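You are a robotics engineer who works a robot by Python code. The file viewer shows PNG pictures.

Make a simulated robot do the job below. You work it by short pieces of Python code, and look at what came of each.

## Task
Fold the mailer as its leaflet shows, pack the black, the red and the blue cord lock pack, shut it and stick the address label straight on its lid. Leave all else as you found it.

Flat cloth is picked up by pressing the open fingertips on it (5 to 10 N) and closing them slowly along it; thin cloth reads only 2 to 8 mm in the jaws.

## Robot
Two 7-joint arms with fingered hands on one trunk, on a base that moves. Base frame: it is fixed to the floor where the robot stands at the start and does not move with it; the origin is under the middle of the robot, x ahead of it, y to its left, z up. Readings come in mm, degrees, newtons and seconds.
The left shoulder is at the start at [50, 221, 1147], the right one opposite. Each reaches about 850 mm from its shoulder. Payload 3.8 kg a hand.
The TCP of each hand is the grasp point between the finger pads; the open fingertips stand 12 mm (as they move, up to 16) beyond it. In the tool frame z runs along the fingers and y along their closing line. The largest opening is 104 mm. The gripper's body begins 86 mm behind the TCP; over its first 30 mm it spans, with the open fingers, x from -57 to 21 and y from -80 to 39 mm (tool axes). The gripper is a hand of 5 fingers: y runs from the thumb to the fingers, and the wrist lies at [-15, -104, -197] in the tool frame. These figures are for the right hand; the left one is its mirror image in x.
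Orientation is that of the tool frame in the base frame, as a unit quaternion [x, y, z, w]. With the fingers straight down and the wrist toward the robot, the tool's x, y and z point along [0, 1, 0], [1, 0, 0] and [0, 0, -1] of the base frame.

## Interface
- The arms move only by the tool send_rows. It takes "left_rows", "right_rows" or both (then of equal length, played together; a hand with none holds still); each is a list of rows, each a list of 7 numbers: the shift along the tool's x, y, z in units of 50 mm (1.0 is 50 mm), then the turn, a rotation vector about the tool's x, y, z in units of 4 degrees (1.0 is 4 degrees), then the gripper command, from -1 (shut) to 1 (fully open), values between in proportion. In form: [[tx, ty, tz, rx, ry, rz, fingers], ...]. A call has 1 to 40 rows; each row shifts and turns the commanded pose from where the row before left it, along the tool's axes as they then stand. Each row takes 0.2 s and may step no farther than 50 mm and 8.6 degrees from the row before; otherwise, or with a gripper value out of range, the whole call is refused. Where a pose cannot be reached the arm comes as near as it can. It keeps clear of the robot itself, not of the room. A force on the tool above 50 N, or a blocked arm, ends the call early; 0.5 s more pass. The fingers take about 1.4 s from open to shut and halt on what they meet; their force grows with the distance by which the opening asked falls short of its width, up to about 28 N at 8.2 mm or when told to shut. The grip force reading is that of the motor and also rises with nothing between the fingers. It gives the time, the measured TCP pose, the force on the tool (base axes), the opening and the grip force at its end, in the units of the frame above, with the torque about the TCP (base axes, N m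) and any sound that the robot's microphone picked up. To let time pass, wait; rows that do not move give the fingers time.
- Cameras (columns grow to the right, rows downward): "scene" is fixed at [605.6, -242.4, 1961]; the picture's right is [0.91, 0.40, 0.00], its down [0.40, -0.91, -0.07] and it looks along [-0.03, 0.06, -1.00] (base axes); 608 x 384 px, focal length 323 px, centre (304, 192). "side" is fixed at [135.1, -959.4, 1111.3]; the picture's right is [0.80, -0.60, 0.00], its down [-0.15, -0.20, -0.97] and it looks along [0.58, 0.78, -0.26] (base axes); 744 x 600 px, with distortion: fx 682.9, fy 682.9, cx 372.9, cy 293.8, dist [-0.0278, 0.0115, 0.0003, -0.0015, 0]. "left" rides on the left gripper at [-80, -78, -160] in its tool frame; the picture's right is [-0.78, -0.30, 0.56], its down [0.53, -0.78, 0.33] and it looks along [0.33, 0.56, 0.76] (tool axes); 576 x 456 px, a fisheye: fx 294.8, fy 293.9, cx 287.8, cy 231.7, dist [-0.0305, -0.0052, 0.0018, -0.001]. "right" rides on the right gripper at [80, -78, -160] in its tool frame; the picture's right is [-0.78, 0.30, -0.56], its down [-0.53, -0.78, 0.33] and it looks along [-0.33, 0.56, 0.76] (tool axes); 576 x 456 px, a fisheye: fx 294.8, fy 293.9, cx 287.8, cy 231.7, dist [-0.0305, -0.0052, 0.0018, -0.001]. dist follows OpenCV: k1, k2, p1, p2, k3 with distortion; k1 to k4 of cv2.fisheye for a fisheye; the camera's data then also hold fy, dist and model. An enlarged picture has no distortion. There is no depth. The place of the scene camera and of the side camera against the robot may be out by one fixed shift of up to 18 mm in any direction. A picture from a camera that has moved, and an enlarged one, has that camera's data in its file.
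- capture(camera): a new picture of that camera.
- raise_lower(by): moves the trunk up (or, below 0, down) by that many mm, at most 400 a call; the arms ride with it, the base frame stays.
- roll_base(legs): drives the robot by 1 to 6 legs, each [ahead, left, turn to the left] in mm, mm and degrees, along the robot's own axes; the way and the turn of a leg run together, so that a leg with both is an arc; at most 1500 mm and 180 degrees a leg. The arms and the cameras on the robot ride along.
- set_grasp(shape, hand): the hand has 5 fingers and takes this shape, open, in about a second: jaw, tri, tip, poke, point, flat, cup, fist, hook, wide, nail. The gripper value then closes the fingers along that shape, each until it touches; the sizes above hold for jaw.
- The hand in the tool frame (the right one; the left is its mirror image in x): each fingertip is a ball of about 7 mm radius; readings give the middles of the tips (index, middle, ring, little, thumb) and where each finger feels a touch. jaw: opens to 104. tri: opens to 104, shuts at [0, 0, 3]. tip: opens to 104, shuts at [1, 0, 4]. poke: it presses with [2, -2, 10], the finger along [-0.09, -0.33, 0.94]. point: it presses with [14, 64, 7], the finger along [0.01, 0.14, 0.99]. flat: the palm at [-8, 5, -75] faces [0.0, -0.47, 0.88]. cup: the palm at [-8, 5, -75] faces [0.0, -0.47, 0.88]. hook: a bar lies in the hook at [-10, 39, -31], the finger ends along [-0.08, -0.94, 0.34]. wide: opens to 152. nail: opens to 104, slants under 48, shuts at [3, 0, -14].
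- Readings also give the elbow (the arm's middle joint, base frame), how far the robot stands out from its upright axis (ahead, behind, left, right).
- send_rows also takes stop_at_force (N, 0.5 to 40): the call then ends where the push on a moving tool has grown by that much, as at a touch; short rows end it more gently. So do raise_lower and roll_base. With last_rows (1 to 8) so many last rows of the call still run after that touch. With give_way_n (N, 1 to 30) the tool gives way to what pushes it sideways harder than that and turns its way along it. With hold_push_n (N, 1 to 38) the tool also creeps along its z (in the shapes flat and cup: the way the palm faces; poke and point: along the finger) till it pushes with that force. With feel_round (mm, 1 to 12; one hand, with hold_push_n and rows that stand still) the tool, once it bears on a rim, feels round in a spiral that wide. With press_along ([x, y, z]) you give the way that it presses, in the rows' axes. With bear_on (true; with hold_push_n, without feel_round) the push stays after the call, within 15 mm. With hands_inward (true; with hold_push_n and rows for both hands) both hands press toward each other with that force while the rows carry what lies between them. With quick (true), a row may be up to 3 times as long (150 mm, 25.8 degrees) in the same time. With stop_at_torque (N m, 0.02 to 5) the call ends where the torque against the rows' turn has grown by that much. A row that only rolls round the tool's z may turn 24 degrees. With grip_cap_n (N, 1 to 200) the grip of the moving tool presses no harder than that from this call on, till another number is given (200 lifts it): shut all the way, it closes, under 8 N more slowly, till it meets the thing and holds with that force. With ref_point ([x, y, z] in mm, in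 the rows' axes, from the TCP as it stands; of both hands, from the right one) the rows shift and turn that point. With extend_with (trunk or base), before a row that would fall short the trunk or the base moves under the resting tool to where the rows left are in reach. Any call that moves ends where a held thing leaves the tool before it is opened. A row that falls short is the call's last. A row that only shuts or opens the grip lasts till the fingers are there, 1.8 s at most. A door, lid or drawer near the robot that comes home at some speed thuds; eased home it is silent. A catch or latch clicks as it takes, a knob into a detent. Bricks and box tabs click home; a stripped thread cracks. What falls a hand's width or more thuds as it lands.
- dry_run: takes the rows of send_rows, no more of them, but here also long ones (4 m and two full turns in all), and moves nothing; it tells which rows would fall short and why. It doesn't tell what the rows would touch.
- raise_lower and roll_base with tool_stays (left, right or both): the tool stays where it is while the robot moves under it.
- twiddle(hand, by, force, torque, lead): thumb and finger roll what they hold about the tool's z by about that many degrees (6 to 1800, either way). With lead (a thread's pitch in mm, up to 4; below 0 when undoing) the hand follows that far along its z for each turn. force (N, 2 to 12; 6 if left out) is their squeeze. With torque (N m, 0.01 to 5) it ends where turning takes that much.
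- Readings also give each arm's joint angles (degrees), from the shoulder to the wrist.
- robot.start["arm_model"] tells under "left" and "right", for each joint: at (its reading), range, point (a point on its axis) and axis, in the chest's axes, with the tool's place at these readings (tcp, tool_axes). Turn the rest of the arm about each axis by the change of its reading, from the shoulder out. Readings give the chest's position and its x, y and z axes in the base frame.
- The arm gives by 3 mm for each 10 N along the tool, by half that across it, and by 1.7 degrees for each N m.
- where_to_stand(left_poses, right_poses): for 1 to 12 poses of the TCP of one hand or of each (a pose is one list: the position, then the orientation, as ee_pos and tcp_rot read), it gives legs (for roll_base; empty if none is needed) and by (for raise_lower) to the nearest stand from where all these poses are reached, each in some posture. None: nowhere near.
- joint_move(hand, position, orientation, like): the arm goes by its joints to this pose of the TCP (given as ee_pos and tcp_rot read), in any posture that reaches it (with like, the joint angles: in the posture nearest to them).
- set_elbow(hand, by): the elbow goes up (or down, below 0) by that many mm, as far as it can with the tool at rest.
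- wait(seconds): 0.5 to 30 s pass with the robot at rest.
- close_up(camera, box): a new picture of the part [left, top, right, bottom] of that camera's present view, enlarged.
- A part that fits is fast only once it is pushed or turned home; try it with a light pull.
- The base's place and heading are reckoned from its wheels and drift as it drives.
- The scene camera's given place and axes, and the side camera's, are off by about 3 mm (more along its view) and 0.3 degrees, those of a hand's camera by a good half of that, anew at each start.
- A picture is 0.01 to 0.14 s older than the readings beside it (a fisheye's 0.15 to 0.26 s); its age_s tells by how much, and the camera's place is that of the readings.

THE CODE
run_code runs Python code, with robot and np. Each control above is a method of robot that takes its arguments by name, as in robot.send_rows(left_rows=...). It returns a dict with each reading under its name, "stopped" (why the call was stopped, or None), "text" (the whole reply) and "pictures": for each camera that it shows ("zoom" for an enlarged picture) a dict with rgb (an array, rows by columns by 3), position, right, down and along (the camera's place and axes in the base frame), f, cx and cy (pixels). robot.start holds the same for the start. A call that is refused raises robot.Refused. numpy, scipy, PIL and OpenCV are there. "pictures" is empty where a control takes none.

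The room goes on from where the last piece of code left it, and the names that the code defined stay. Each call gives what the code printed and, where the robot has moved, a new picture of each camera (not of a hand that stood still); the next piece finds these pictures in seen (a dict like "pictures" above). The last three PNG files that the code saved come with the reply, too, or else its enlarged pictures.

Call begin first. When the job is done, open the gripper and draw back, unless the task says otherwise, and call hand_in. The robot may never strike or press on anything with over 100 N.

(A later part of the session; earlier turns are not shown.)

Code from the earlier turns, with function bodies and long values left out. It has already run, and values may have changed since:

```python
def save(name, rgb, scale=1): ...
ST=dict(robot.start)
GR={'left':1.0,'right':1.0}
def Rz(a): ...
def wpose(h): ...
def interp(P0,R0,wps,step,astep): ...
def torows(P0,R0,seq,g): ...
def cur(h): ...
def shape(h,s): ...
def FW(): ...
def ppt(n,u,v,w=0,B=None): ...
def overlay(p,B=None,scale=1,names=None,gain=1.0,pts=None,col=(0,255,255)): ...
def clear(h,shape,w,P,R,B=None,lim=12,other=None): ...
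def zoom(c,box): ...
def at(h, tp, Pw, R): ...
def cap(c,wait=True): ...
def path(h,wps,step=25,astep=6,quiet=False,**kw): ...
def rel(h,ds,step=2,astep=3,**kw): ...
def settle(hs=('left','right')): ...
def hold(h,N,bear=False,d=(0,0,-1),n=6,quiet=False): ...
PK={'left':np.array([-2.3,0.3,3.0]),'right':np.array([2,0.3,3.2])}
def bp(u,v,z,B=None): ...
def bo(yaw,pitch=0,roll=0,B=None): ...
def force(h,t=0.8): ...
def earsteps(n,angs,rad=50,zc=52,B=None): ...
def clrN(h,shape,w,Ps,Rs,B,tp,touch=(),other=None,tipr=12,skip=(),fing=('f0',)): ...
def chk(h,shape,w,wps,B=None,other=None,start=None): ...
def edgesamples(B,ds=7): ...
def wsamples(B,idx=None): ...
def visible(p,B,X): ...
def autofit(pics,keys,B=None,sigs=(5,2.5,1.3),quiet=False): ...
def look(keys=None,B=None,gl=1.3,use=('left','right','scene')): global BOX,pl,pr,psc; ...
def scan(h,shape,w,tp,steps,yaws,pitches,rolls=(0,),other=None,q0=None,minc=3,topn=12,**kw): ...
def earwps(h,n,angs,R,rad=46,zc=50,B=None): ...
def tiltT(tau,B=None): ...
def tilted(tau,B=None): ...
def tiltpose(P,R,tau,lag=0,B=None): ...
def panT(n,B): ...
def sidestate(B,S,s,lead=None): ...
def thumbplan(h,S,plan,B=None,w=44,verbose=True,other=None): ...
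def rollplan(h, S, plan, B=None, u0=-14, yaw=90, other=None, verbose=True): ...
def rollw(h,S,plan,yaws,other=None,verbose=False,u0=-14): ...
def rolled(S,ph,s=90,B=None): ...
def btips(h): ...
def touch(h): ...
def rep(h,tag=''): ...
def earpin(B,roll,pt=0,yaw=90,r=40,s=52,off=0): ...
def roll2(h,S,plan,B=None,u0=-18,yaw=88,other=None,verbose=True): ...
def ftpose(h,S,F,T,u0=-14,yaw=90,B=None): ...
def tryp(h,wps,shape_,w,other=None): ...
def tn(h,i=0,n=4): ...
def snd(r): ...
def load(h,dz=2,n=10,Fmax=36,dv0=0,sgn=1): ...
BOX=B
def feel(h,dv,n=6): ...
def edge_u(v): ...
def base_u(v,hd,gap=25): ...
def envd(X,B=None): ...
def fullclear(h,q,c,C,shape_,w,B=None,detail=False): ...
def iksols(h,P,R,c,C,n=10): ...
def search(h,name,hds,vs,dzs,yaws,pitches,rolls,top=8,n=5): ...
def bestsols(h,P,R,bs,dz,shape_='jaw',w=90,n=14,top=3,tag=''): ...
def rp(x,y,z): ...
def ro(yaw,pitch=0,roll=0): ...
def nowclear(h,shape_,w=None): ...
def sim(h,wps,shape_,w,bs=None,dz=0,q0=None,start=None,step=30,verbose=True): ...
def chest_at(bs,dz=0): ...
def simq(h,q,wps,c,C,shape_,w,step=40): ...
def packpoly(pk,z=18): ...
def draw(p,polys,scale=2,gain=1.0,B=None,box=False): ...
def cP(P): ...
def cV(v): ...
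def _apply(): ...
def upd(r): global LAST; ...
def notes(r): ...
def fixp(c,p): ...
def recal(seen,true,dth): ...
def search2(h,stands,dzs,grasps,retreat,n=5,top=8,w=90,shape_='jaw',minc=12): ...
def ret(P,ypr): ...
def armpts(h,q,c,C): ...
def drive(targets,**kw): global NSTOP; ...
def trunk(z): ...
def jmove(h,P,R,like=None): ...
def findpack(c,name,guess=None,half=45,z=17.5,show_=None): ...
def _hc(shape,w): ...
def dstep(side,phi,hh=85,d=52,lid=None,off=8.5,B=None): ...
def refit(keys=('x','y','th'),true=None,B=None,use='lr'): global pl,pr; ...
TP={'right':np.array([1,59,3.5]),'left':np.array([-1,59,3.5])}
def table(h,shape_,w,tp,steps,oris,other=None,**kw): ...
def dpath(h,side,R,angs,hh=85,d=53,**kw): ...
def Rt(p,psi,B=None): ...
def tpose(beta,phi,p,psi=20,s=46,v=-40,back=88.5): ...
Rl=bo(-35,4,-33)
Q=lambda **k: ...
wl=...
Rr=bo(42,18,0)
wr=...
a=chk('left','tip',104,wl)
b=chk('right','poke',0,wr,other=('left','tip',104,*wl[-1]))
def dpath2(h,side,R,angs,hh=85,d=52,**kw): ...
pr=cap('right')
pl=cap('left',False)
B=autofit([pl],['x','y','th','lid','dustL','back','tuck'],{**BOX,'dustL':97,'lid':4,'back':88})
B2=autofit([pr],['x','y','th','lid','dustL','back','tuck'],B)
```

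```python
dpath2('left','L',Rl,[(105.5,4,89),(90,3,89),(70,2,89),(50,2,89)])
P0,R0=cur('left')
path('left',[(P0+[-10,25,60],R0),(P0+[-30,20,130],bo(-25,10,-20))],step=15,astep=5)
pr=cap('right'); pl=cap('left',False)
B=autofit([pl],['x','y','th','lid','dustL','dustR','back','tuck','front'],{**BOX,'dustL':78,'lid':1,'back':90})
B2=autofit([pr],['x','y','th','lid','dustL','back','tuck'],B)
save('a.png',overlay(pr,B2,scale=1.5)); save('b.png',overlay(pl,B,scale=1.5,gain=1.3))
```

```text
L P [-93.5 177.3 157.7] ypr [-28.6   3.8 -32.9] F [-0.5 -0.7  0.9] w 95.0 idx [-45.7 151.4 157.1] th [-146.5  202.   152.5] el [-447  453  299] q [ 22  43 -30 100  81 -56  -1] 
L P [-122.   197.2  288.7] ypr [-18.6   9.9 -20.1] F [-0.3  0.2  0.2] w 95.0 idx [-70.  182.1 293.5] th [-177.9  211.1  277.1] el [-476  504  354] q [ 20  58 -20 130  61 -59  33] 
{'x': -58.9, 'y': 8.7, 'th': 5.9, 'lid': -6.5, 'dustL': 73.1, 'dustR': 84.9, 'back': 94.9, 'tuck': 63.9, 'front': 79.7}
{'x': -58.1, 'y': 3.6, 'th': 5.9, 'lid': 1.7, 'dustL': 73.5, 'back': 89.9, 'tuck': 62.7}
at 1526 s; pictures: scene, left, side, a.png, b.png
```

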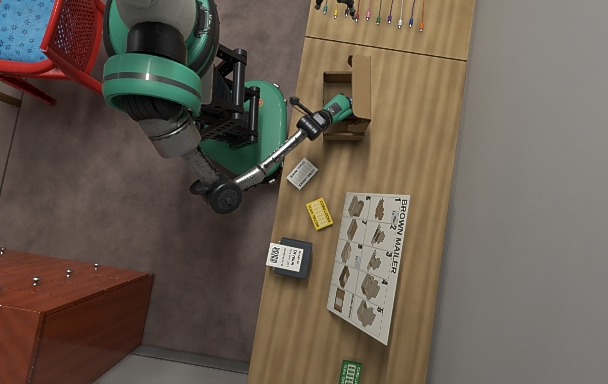

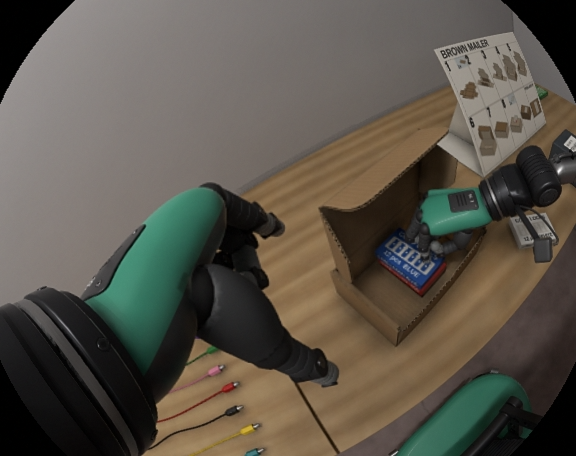

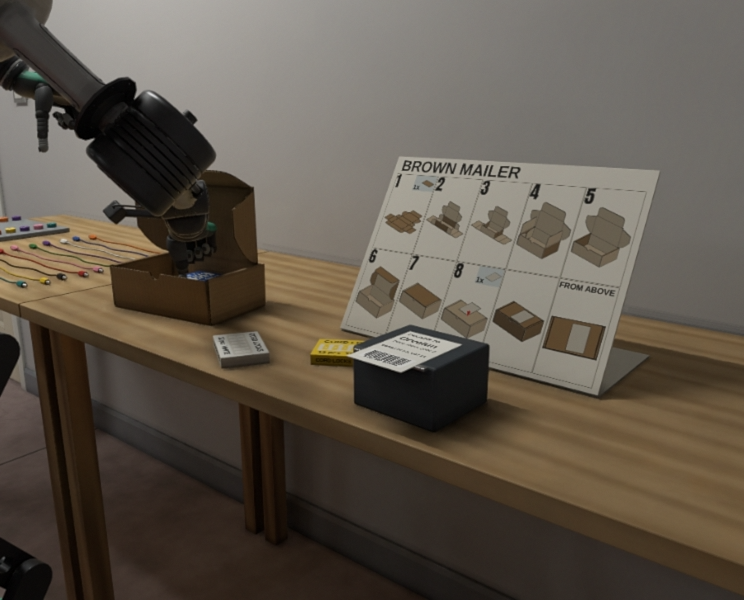

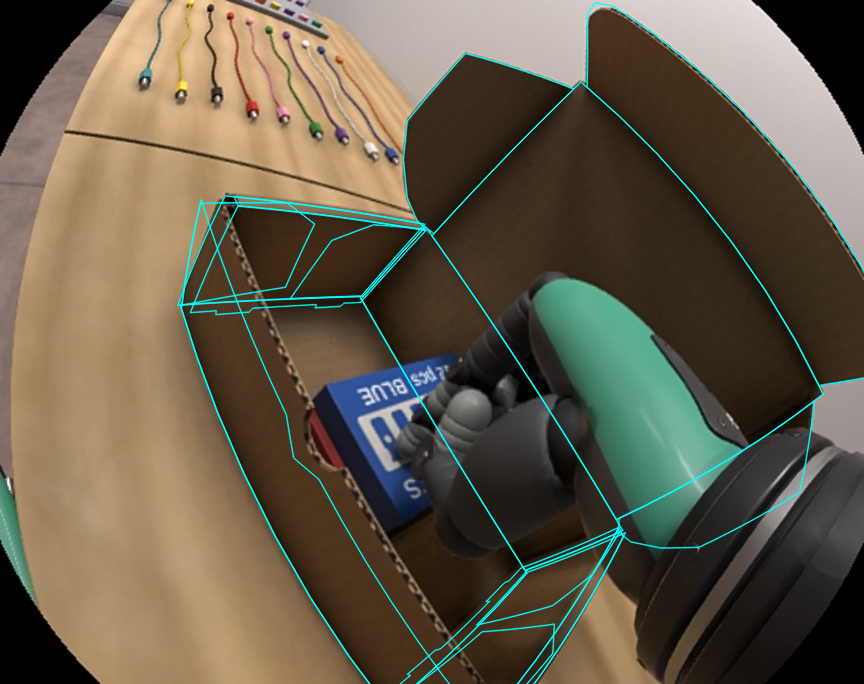

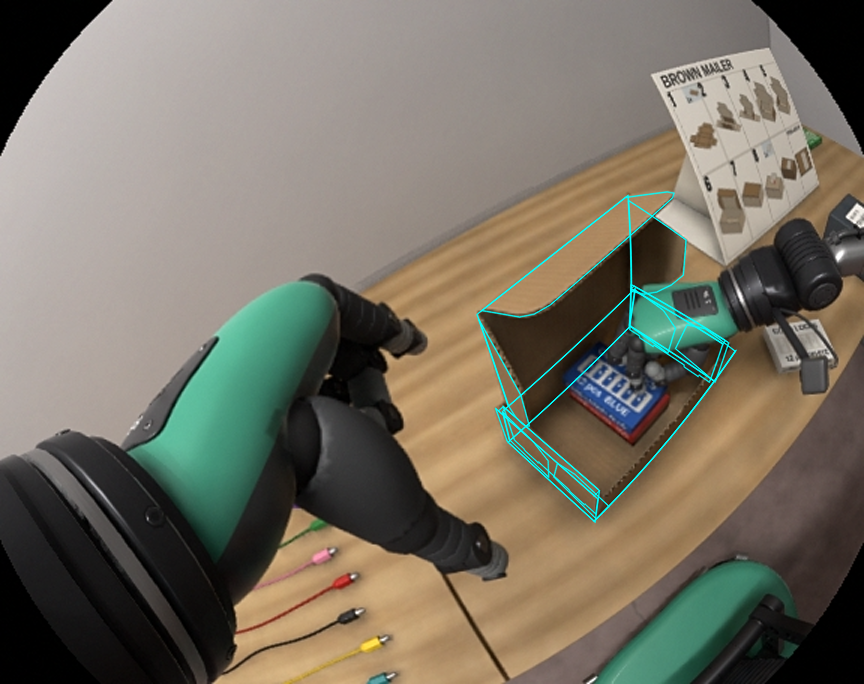

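```python
BOX.update(x=-58.4,y=6.5,th=5.9,back=90,lid=1,tuck=62.5,dustR=83,dustL=73.5,front=86.5)
Rr=bo(42,18,0)
rel('right',[0,0,12],step=2,quiet=True); settle(('right',))
wr=[(at('right',PK['right'],bp(-25,-18,115),Rr),Rr),(at('right',PK['right'],bp(-70,-70,190),Rr),Rr),(at('right',PK['right'],bp(-50,-80,290),bo(25,18,0)),bo(25,18,0))]
if chk('right','poke',0,wr)>10: path('right',wr,step=18,astep=5)
def cstep(beta,phi,s=48,v=0,off=8.5,back=89.5,dust=89):
    B={**BOX,'back':back,'lid':beta+90-back,'tuck':phi}
    if beta>20: B.update(dustL=dust,dustR=dust)
    return ppt('tuck',276.74+s,v,-off,B),B,('tuck',)
def dry(h,wps,step=40,astep=10):
    P0,R0=cur(h); rows,g=torows(P0,R0,interp(P0,R0,wps,step,astep),GR[h])
    if len(rows)>40: rows,g=torows(P0,R0,interp(P0,R0,wps,1e4,1e3),GR[h])
    r=robot.dry_run(**{h+'_rows':rows}); print(len(rows),r['text'][:600])
CS=[(1,62.5,12),(10,76,15),(25,80,25),(40,82,38),(48,90,48),(53,103,56),(60,105,60),(66,102,60)]
for yaw in(15,30):
    ws=[]
    for b,ph,p in CS:
        Q,B,t=cstep(b,ph); R=bo(yaw,p,0); ws.append((at('right',PK['right'],Q,R),R))
        c,who=clrN('right','poke',0,ws[-1][0][None],R[None],B,PK['right'],t); print(b,ph,((Q-[BOX['x'],BOX['y'],0])@Rz(BOX['th'])).round(),c.round(),who)
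    sim('right',ws,'poke',0); dry('right',ws)
```

```text
off by [-0.7 -0.7 -8.5]
clear [(22.6, 'tuck:palm'), (6.6, 'tuck:palm'), (22.6, 'tuck:f3')]
1 62.5 [ 28.   0. 239.] [18.] ['tuck:t']
10 76 [ -1.   0. 219.] [26.] ['tuck:t']
25 80 [-36.  -0. 193.] [26.] ['tuck:f0']
40 82 [-62.   0. 160.] [25.] ['tuck:f0']
48 90 [-68.  -0. 135.] [24.] ['tuck:f0']
53 103 [-64.   0. 116.] [18.] ['tuck:f3']
60 105 [-67.  -0.  99.] [15.] ['tuck:f3']
66 102 [-71.  -0.  85.] [12.] ['tuck:f3']
[-31.   7. 242.] (-13.1, 'box:palm') err 0.0 mg 26 [ 36  34 -44 118  21 -75  39] el [-326. -319.  301.]
[-60.   4. 222.] (-7.0, 'box:f0') err 0.0 mg 20 [ 31  39 -47 124  15 -70  45] el [-350. -342.  299.]
[-95.   0. 196.] (-4.3, 'box:f1') err 0.0 mg 13 [ 17  44 -49 131  -6 -59  55] el [-404. -368.  287.]
[-121.   -2.  162.] (28.4, 'box:f3') err 0.0 mg 14 [  0  44 -47 128 -40 -44  72] el [-471. -374.  274.]
[-128.   -3.  137.] (54.8, 'box:f0') err 0.0 mg 20 [ -9  40 -44 120 -73 -36  95] el [-510. -358.  260.]
[-124.   -3.  118.] (37.7, 'box:f0') err 0.0 mg 34 [ -5  39 -51 110 -95 -41 118] el [-496. -354.  257.]
[-127.   -3.  100.] (21.6, 'box:f0') err 0.0 mg 41 [   1   40  -60  103 -101  -50  127] el [-473. -353.  258.]
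[-131.   -4.   87.] (9.2, 'box:f0') err 0.0 mg 44 [   5   40  -65  100 -100  -54  128] el [-460. -353.  260.]
14 every row is in reach
right fingertips at the last pose, as now bent (base frame): [[495.0, 126.0, 866.0], [466.0, 90.0, 887.0], [468.0, 72.0, 888.0], [470.0, 58.0, 891.0], [461.0, 105.0, 885.0]]
1 62.5 [ 28.   0. 239.] [18.] ['tuck:t']
10 76 [ -1.   0. 219.] [26.] ['tuck:t']
25 80 [-36.  -0. 193.] [26.] ['tuck:f0']
40 82 [-62.   0. 160.] [25.] ['tuck:f0']
48 90 [-68.  -0. 135.] [18.] ['tuck:f3']
53 103 [-64.   0. 116.] [7.] ['tuck:f3']
60 105 [-67.  -0.  99.] [3.] ['tuck:f3']
66 102 [-71.  -0.  85.] [0.] ['tuck:f3']
[-30.   7. 242.] (-13.5, 'box:palm') err 0.0 mg 29 [ 40  41 -46 115  38 -63  25] el [-322. -348.  327.]
[-59.   4. 222.] (-6.6, 'box:f0') err 0.0 mg 22 [ 34  46 -48 122  32 -57  30] el [-349. -369.  324.]
[-94.   0. 196.] (-4.8, 'box:f2') err 0.0 mg 16 [ 18  51 -45 128  13 -42  39] el [-405. -394.  313.]
[-120.   -3.  162.] (19.9, 'box:f3') err 0.0 mg 16 [ -5  47 -36 126 -19 -22  53] el [-485. -388.  285.]
[-127.   -4.  137.] (54.6, 'box:f0') err 0.0 mg 21 [-21  30 -22 118 -38   0  55] el [-561. -327.  248.]
[-124.   -3.  118.] (37.4, 'box:f0') err 0.0 mg 36 [-24  14 -13 108 -41  20  46] el [-591. -260.  230.]
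[-126.   -4.  100.] (21.1, 'box:f0') err 0.0 mg 33 [-23  10 -11 101 -35  29  38] el [-591. -240.  225.]
[-130.   -4.   87.] (8.5, 'box:f0') err 0.0 mg 34 [-23  11 -12  98 -30  30  33] el [-589. -243.  225.]
14 every row is in reach
right fingertips at the last pose, as now bent (base frame): [[495.0, 126.0, 866.0], [476.0, 83.0, 887.0], [483.0, 67.0, 888.0], [489.0, 53.0, 891.0], [468.0, 97.0, 885.0]]
at 1532 s; pictures: scene, right, side
```

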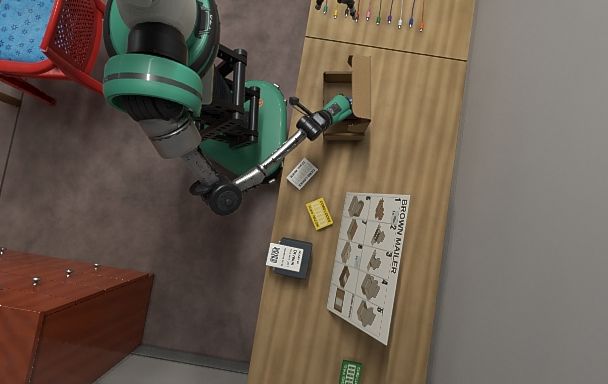

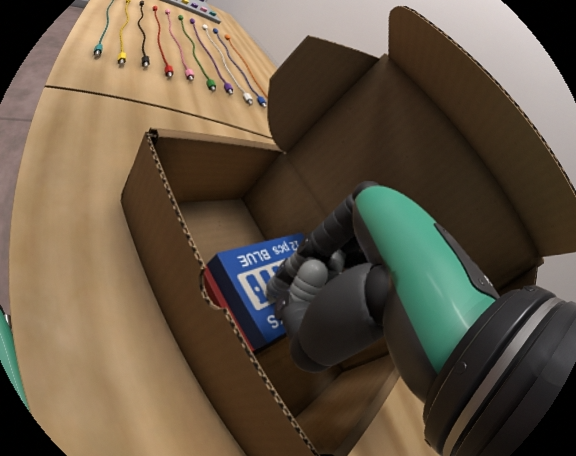

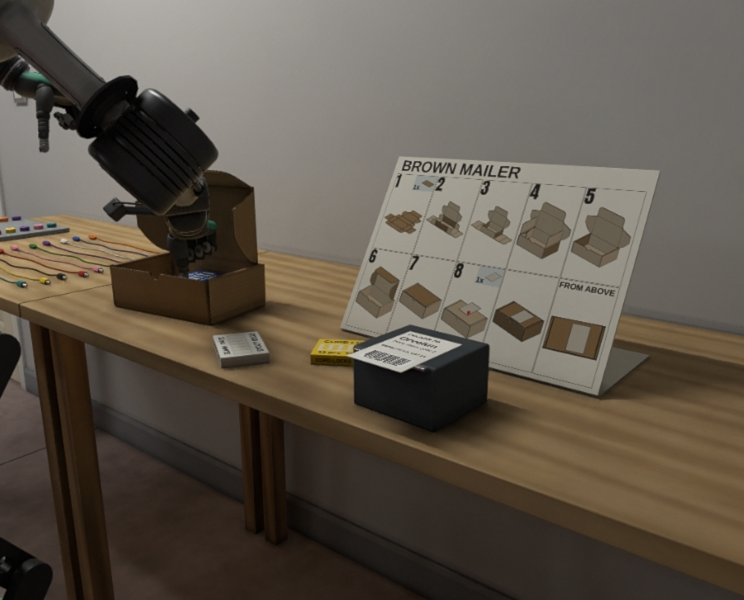

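```python
R1=bo(10,12,0)
Q0=cstep(1,62.5,off=30)[0]
wr=[(at('right',PK['right'],bp(-28,-16,105),Rr),Rr),(at('right',PK['right'],bp(-80,-50,135),Rr),Rr),(at('right',PK['right'],bp(-70,-70,275),bo(30,15,0)),bo(30,15,0)),(at('right',PK['right'],bp(-10,-30,285),R1),R1),(at('right',PK['right'],Q0,R1),R1)]
c=chk('right','poke',0,wr,other=('left','tip',104,*wpose('left'))); sim('right',wr,'poke',0); dry('right',wr)
if c>10: path('right',wr,step=18,astep=5)
pr=cap('right'); pl=cap('left',False)
B=autofit([pl,pr],['x','y','th','lid','dustL','dustR','tuck'],BOX)
save('a.png',overlay(pr,B,scale=1.5)); save('b.png',overlay(pl,B,scale=1.5,gain=1.3))
```

```text
clear [(21.7, 'front:t'), (31.6, 'tuck:palm'), (28.0, 'tuck:f3'), (35.1, 'tuck:f0'), (23.7, 'tuck:f0')]
[-84. -15. 108.] (30.7, 'box:palm') err 0.0 mg 32 [ 22  50 -51 112  39 -30  10] el [-393. -390.  314.]
[-132.  -54.  138.] (31.2, 'box:palm') err 0.0 mg 19 [ 13  64 -45 125  37 -28  17] el [-429. -436.  359.]
[-121.  -73.  278.] (28.3, 'box:f3') err 0.0 mg 4 [ 24  70 -33 140  45 -53  34] el [-410. -450.  402.]
[-66. -27. 288.] (34.6, 'box:f0') err 0.0 mg 6 [ 45  46 -49 129  28 -81  52] el [-319. -367.  351.]
[-22.   8. 261.] (23.2, 'box:f0') err 0.0 mg 19 [ 53  40 -60 117  26 -75  54] el [-289. -338.  359.]
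13 every row is in reach
right fingertips at the last pose, as now bent (base frame): [[597.0, 166.0, 1038.0], [590.0, 147.0, 1086.0], [595.0, 131.0, 1093.0], [599.0, 119.0, 1100.0], [585.0, 161.0, 1081.0]]
R P [-18.    8.7 261.1] ypr [16.3 12.   0.2] F [ 0.1 -0.1 -0.7] w 0.3 idx [-17.6  12.2 259. ] th [-31.   10.5 300.5] el [-306 -312  322] q [ 43  34 -48 116  21 -78  45] 
{'x': -57.4, 'y': 6.6, 'th': 6.2, 'lid': 1.0, 'dustL': 74.3, 'dustR': 81.9, 'tuck': 62.1}
at 1542 s; pictures: scene, right, side, a.png, b.png
```

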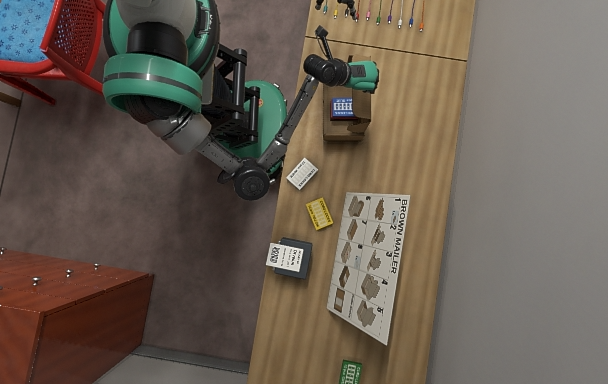

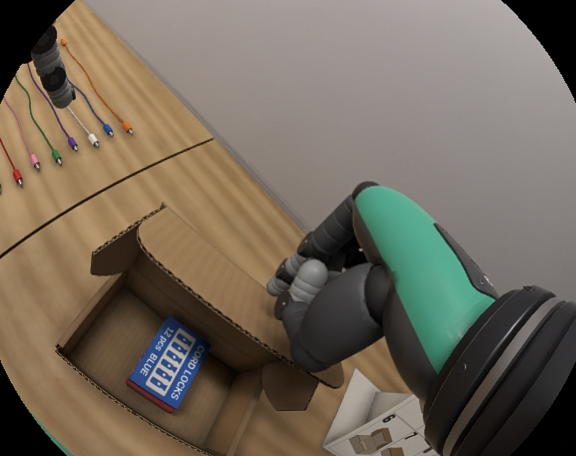

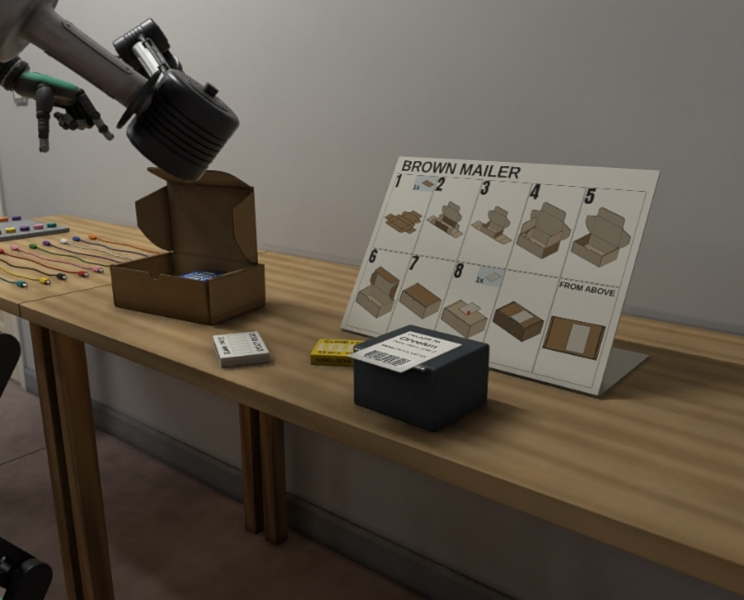

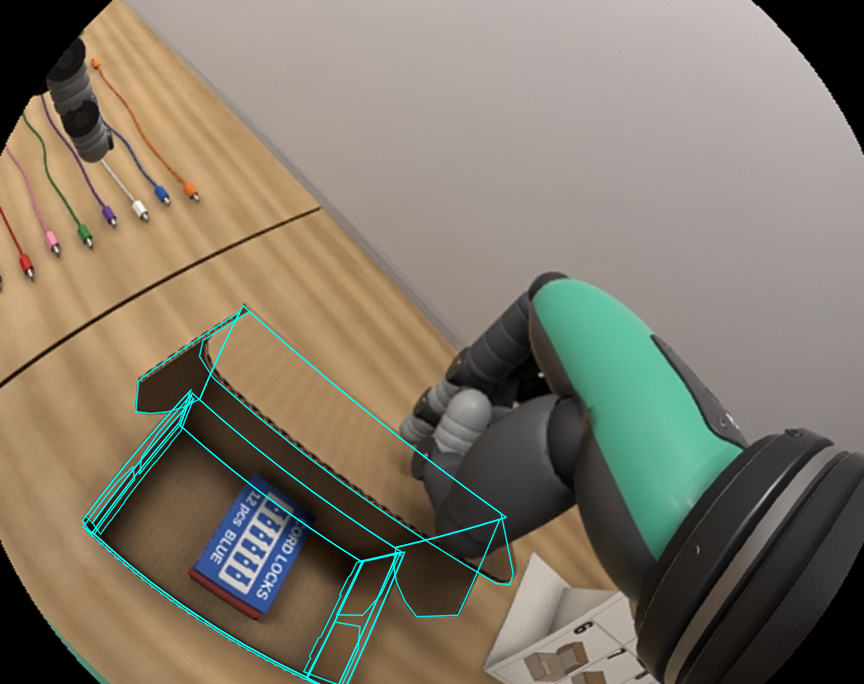

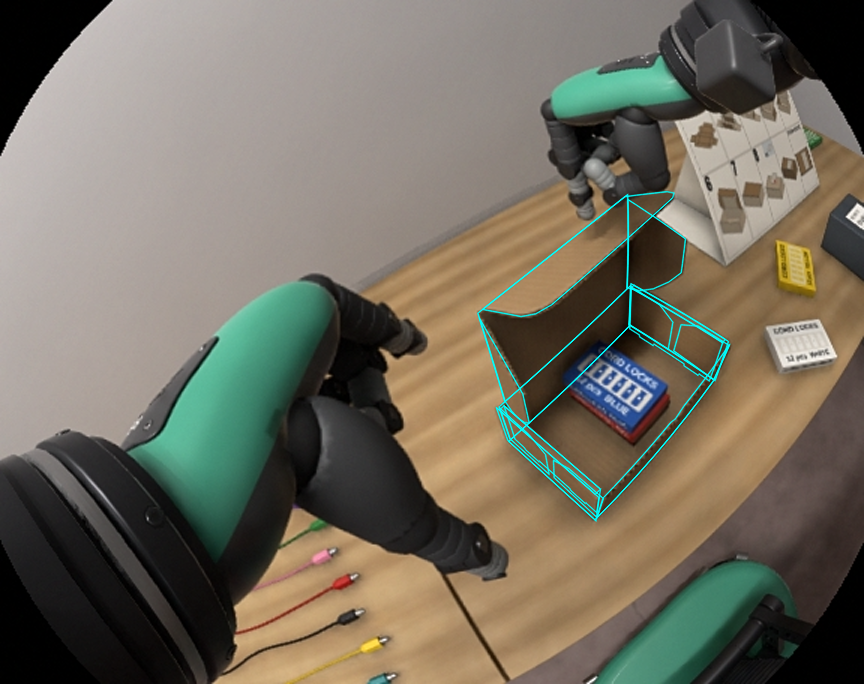

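```python
BOX.update(x=-58.0,y=6.5,th=6.0)
YAW=12
def cw(b,ph,p,s=48,**k):
    Q,B,t=cstep(b,ph,s=s,**k); R=bo(YAW,p,0); return at('right',PK['right'],Q,R),R
oth=('left','tip',104,*wpose('left'))
for b,ph,p in CS: print(b,clear('right','poke',0,*cw(b,ph,p),lim=-50,other=oth))
path('right',[cw(1,62.5,12),cw(5,71,13),cw(10,76,15),cw(18,79,20),cw(26,80,25)],step=4,astep=2,stop_at_force=8)
rep('right')
pr=cap('right'); pl=cap('left',False)
B=autofit([pl,pr],['x','y','th','lid','dustL','dustR','tuck','back'],{**BOX,'lid':24,'tuck':79,'dustL':78})
save('a.png',overlay(pr,B,scale=1.5)); save('b.png',overlay(pl,B,scale=1.5,gain=1.3))
```

```text
1 {}
10 {}
25 {}
40 {}
48 {}
53 {}
60 {}
66 {}
R P [-96.1   0.8 194.6] ypr [17.9 24.9 -0. ] F [-0.3  0.6  2.8] w 0.3 idx [-95.2   2.9 192.1] th [-117.2   -0.2  230.3] el [-390 -372  294] q [ 22  45 -54 130  -9 -63  60] {'touch': [[4.5, 3.6, 9.5], None, None, None, None]}
 [0.4 0.3 1.7] [[-36.9, 0.4, 191.9], [-59.7, -15.2, 235.3], [-59.5, -0.6, 229.9]] w 0.3 gf 0.1 [True, False, False, False, False]
{'x': -59.1, 'y': 7.0, 'th': 5.8, 'lid': 17.6, 'dustL': 74.1, 'dustR': 83.6, 'tuck': 86.9, 'back': 90.7}
at 1553 s; pictures: scene, right, side, a.png, b.png
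```

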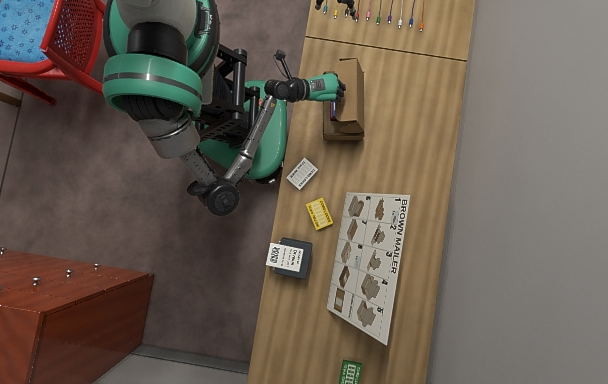

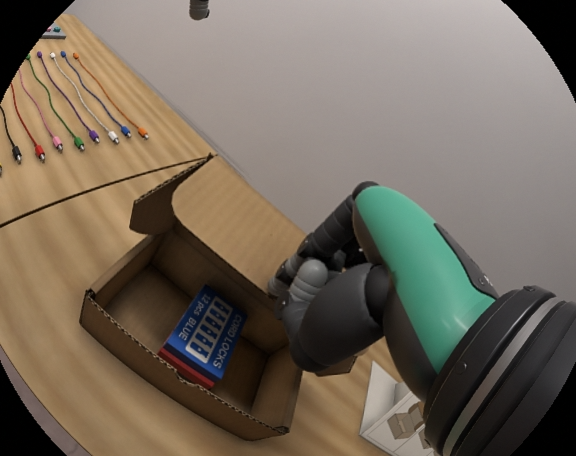

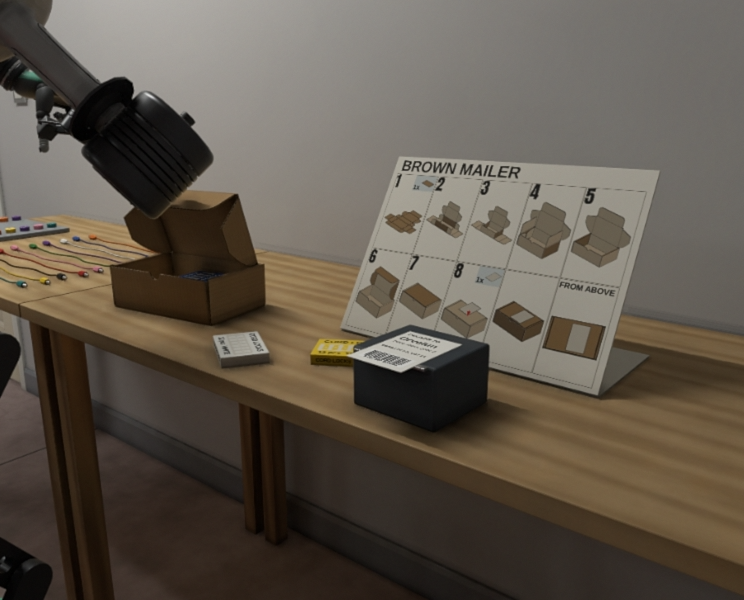

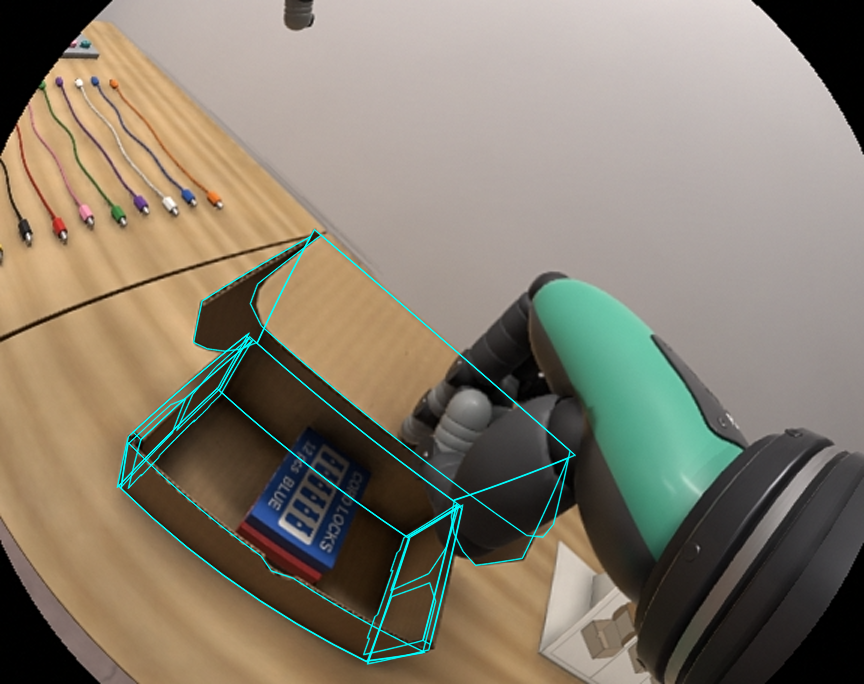

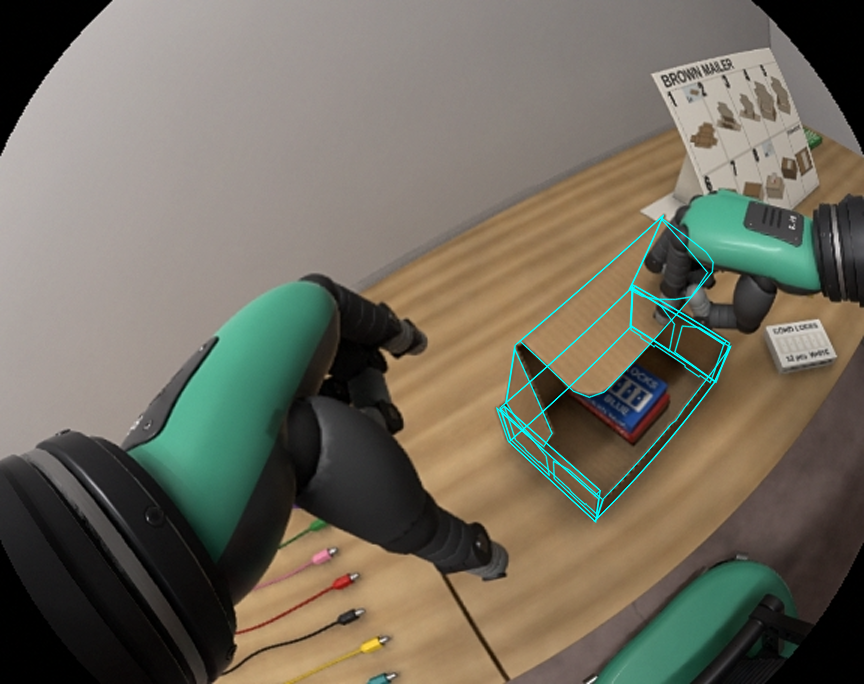

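```python
Bn=B
zl=zoom('left',[320,245,400,325]); save('a.png',np.clip(zl['rgb']*1.4,0,255),1.5)
zr=zoom('right',[115,185,205,275]); save('b.png',np.clip(zr['rgb']*1.3,0,255),1.5)
zs=zoom('side',[170,185,280,295]); save('c.png',np.clip(zs['rgb']*1.8,0,255),1.3)
print(tn('right'), force('right',2))
```

```text
[ 6.   3.7 -4.5] [ 0.2 -0.7  1.2]
at 1563 s; pictures: scene, side, a.png, b.png, c.png
```

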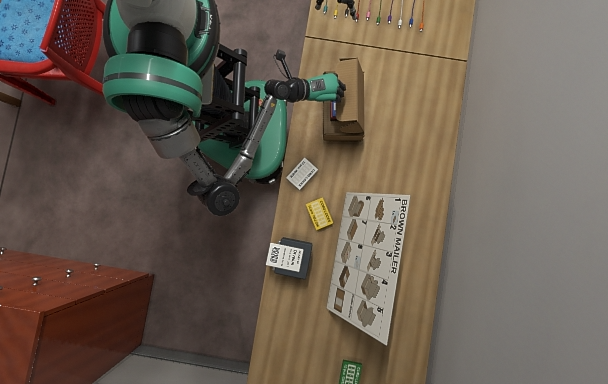

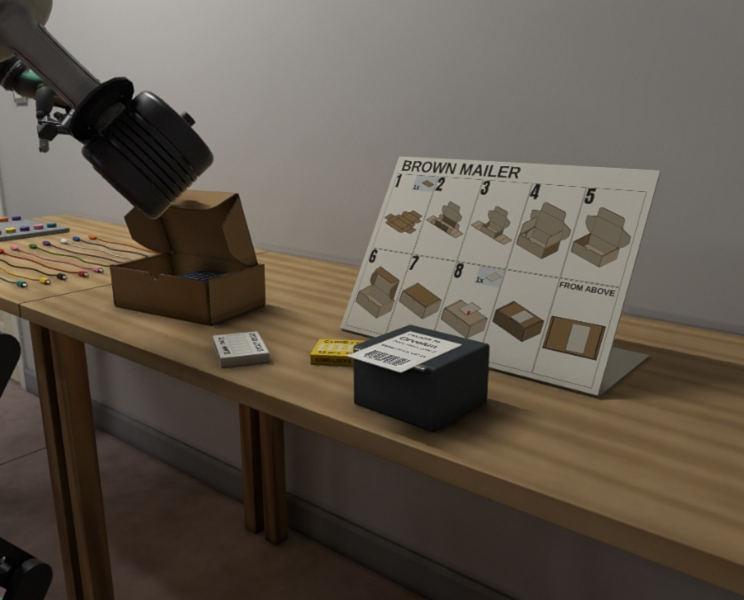

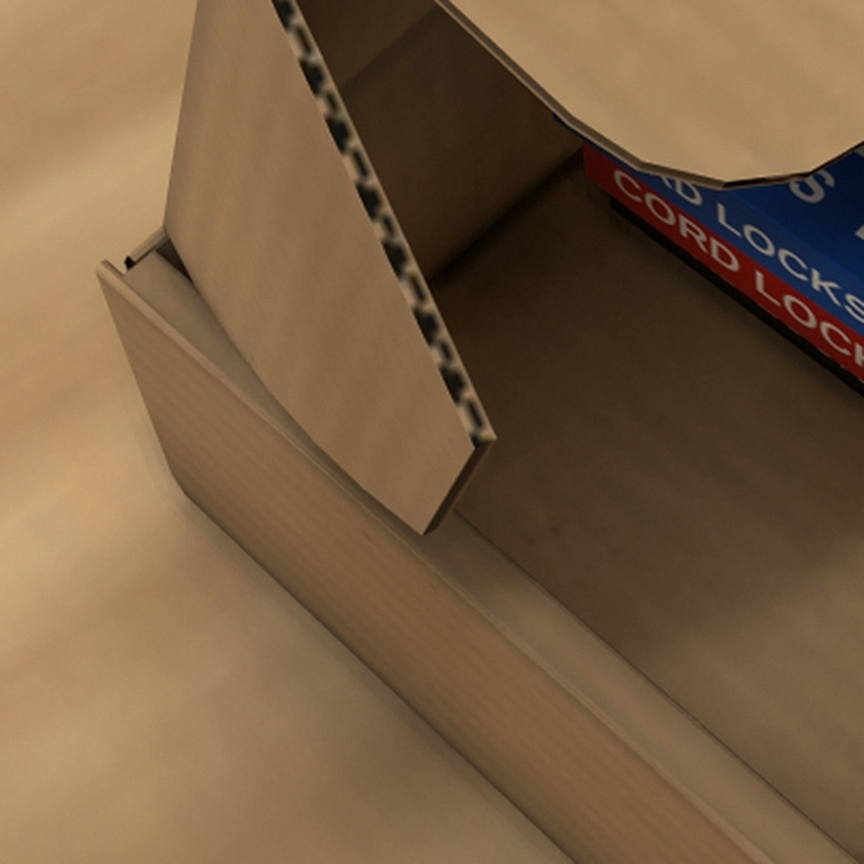

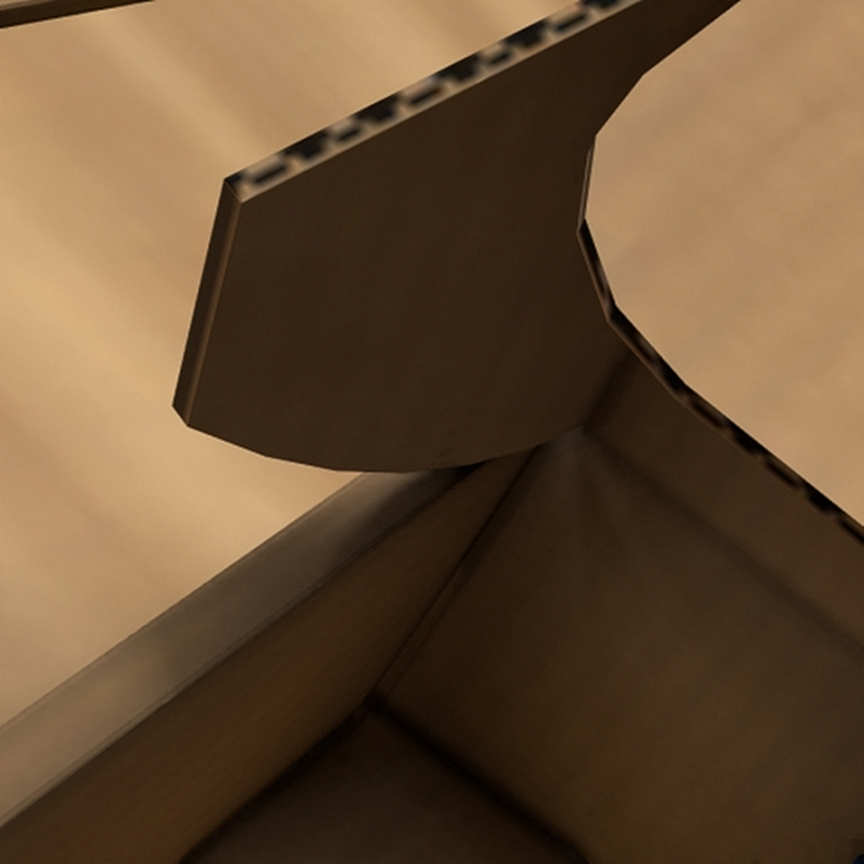

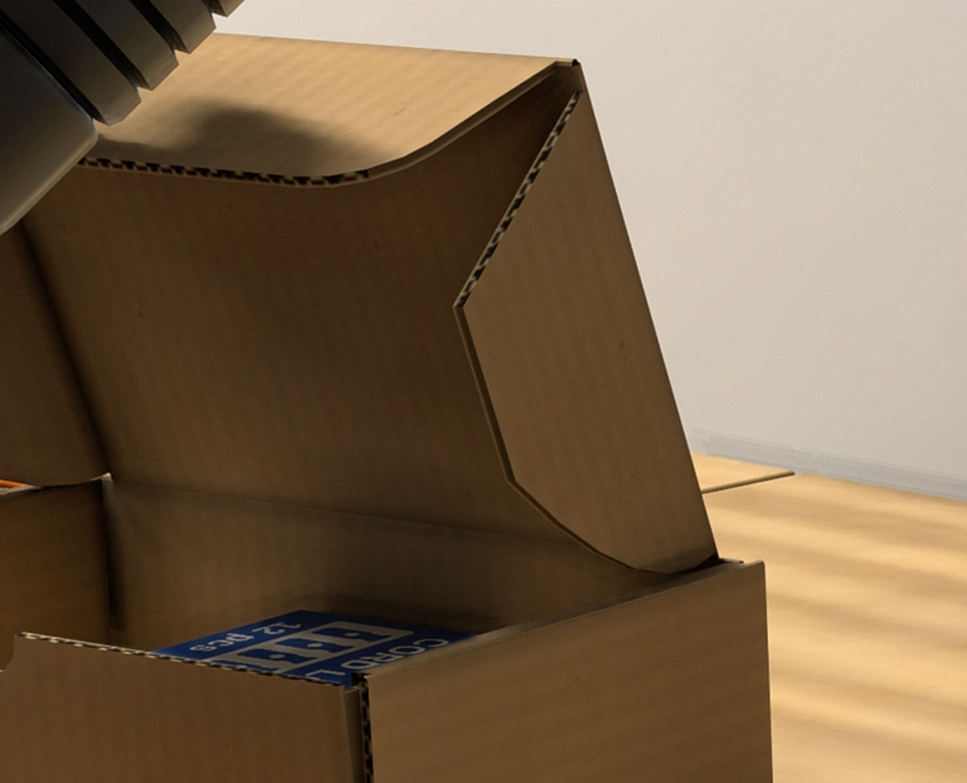

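```python
P0,R0=cur('right')
R1=bo(YAW,15,0)
path('right',[(P0+[14,1,22],R0),(P0+[30,3,45],R1),(at('right',PK['right'],cstep(2,62.5,s=22,off=28)[0],R1),R1)],step=5,astep=3)
pr=cap('right'); pl=cap('left',False)
B=autofit([pl,pr],['x','y','th','lid','dustL','dustR','tuck'],{**BOX,'lid':2,'tuck':63,'back':90.5})
save('a.png',overlay(pr,B,scale=1.5)); save('b.png',overlay(pl,B,scale=1.5,gain=1.3))
```

```text
R P [ -0.4  12.3 245.5] ypr [17.9 14.9 -0. ] F [-0.9  0.4  1. ] w 0.3 idx [  0.5  14.4 243.2] th [-15.4  13.3 284.2] el [-308 -318  315] q [ 41  34 -49 113  19 -71  43] 
{'x': -58.8, 'y': 5.6, 'th': 6.1, 'lid': 7.1, 'dustL': 73.9, 'dustR': 85.8, 'tuck': 69.3}
at 1573 s; pictures: scene, right, side, a.png, b.png
```

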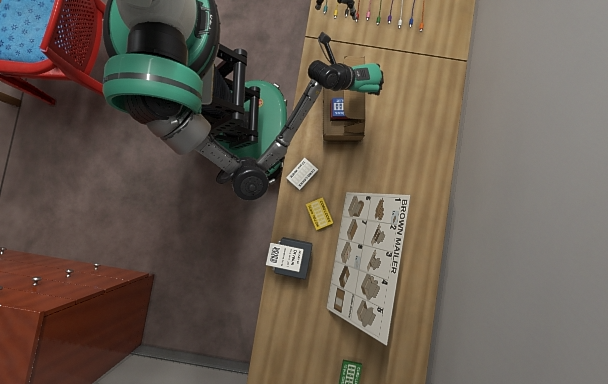

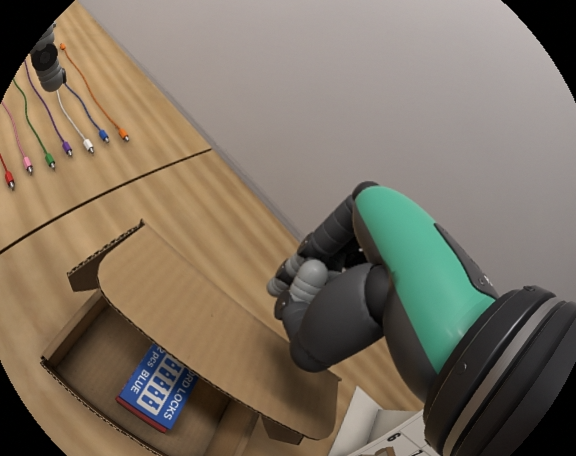

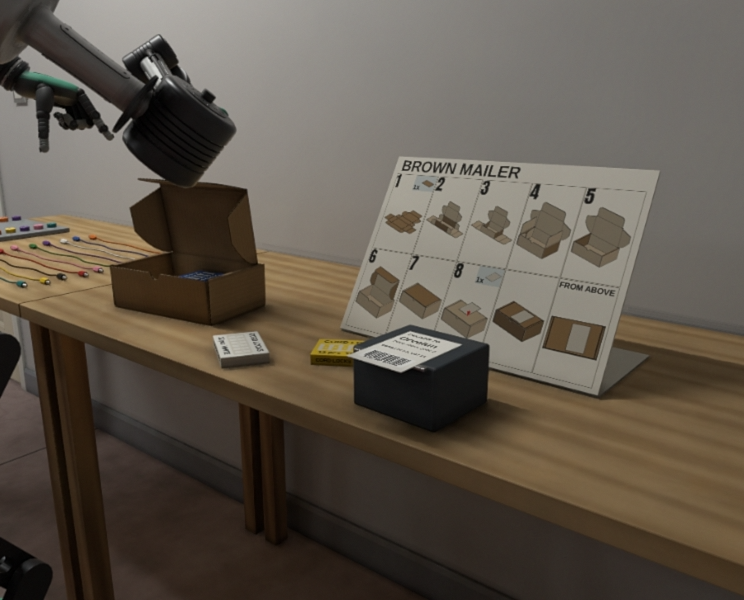

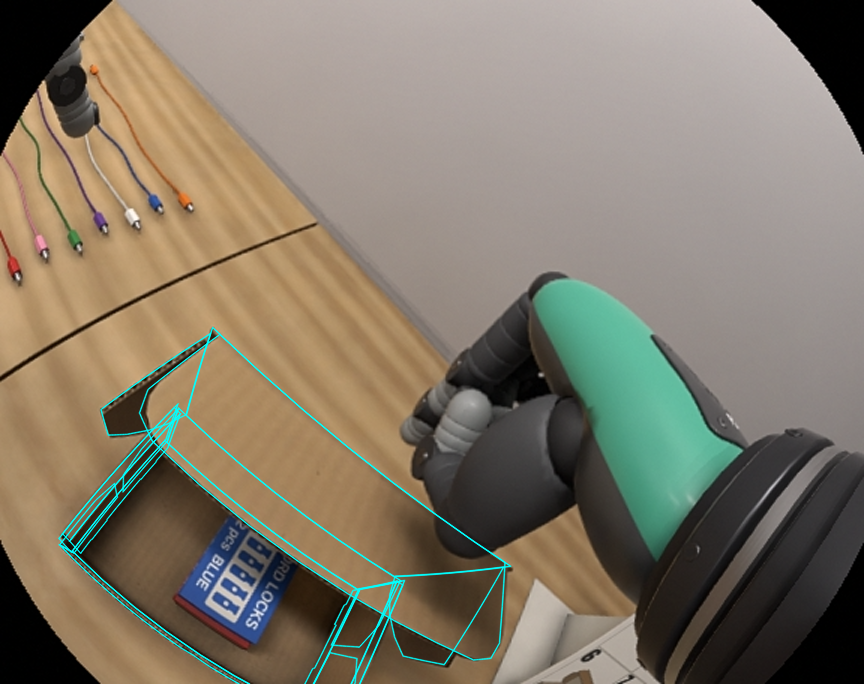

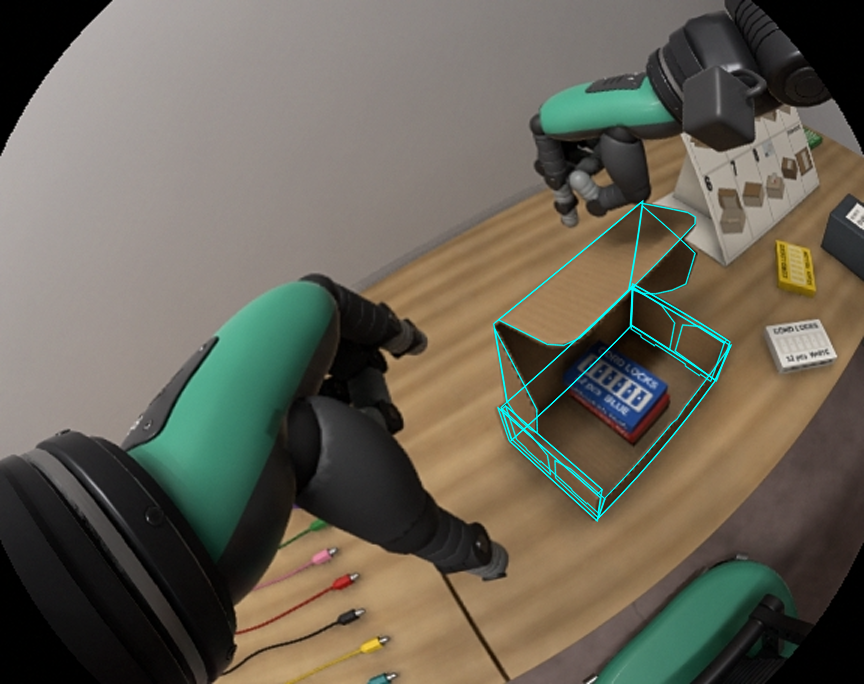

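```python
BOX.update(x=-58.6,y=6.8,th=6.0,back=90.5,lid=7.1,tuck=69.3,dustL=74,dustR=84)
Rl=bo(-40,8,-35)
def lw(b,a,hh=72,d=52,off=8.5):
    Q,B,t=dstep('L',a,hh=hh,d=d,lid=b-0.5,off=off); return at('left',TP['left'],Q,Rl),Rl
def rw(b,ph,p=15,s=18,off=8.5): return cw(b,ph,p,s=s,off=off,back=90.5)
for b in(8,18,30):
    B={**BOX,'lid':b,'dustL':92,'tuck':73}
    print(b,clear('left','tip',104,*lw(b,92),B,lim=20,other=('right','poke',0,*rw(b,73))))
wl=[(lw(7.6,74,off=45)[0]+[0,0,50],Rl),lw(7.6,74,off=40),lw(7.6,74,off=14)]
c=chk('left','tip',104,wl,other=('right','poke',0,*wpose('right'))); sim('left',wl,'tip',104)
if c>5:
    path('left',wl,step=15,astep=4)
    path('right',[rw(7.6,69.3,off=22),rw(7.6,69.3),rw(12,72)],step=3,astep=2,stop_at_force=8)
    rep('right'); rep('left')
```

```text
8 {'dustL': ('f0', -2)}
18 {'dustL': ('f0', -2)}
30 {'dustL': ('f0', -2)}
clear [(37.4, 'dustL:f0'), (29.6, 'dustL:f0'), (3.6, 'dustL:f0')]
[-105.  198.  187.] (36.9, 'box:f0') err 0.0 mg 19 [ 20  49 -26 102  92 -57  -8] el [-461.  470.  314.]
[-105.  193.  137.] (29.1, 'box:f0') err 0.0 mg 44 [ 17  44 -27  97  90 -55 -14] el [-465.  452.  293.]
[-110.  167.  136.] (3.1, 'box:f0') err 0.0 mg 45 [ 17  42 -29  99  86 -53 -10] el [-464.  445.  287.]
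at 1573 s; pictures: none, as the robot has not moved
```

```python
path('left',wl,step=15,astep=4)
path('right',[rw(7.6,69.3,off=22),rw(7.6,69.3),rw(12,72)],step=3,astep=2,stop_at_force=8)
rep('right')
path('left',[lw(12,74,off=12),lw(12,94)],step=3,astep=2,stop_at_force=5)
rep('left')
pr=cap('right'); pl=cap('left',False)
B=autofit([pl],['x','y','th','lid','dustL','tuck'],{**BOX,'lid':11.5,'tuck':72,'dustL':90})
B2=autofit([pr],['x','y','th','lid','dustL','tuck'],B)
save('a.png',overlay(pr,B2,scale=1.5)); save('b.png',overlay(pl,B,scale=1.5,gain=1.3))
```

```text
off by [ 0.3 -4.4 -1.5]
L P [-109.6  162.7  134.9] ypr [-33.5   7.8 -35. ] F [-0.4  0.6  0.1] w 95.0 idx [-63.1 134.7 137.4] th [-161.3  189.3  126.5] el [-462  446  288] q [ 17  42 -30 100  85 -52  -9] 
R P [-35.4   7.4 221.9] ypr [17.9 14.9 -0. ] F [ 1.3  0.2 -0.1] w 0.3 idx [-36.3   9.6 218.4] th [-50.4   8.3 260.6] el [-333 -329  304] q [ 36  37 -50 119  14 -71  48] {'touch': [[2.8, -2.4, 8.7], None, None, None, None]}
 [0.7 0.6 0.6] [[23.9, 0.4, 219.2], [9.1, -13.8, 266.6], [8.3, 0.5, 260.7]] w 0.3 gf 0.1 [True, False, False, False, False]
off by [-2.4 -4.3 -2. ]
L P [-120.9  138.8  128.6] ypr [-33.3   7.8 -35. ] F [0.2 0.5 0.3] w 92.4 idx [-70.1 109.1 133.2] th [-172.7  165.3  120.2] el [-467  442  283] q [ 16  41 -32 102  81 -50  -5] {'touch': [[-2.6, 66.0, 7.0], None, None, None, None]}
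 [-0.4  1.2 -0.6] [[-2.3, 103.5, 133.9], [-34.2, 169.8, 161.2], [-96.8, 169.7, 120.2]] w 91.2 gf 0.0 [True, False, False, False, False]
{'x': -58.2, 'y': 6.0, 'th': 5.8, 'lid': 10.2, 'dustL': 94.3, 'tuck': 69.4}
{'x': -59.4, 'y': 5.3, 'th': 5.8, 'lid': 9.5, 'dustL': 93.1, 'tuck': 69.9}
at 1589 s; pictures: scene, right, left, side, a.png, b.png
```

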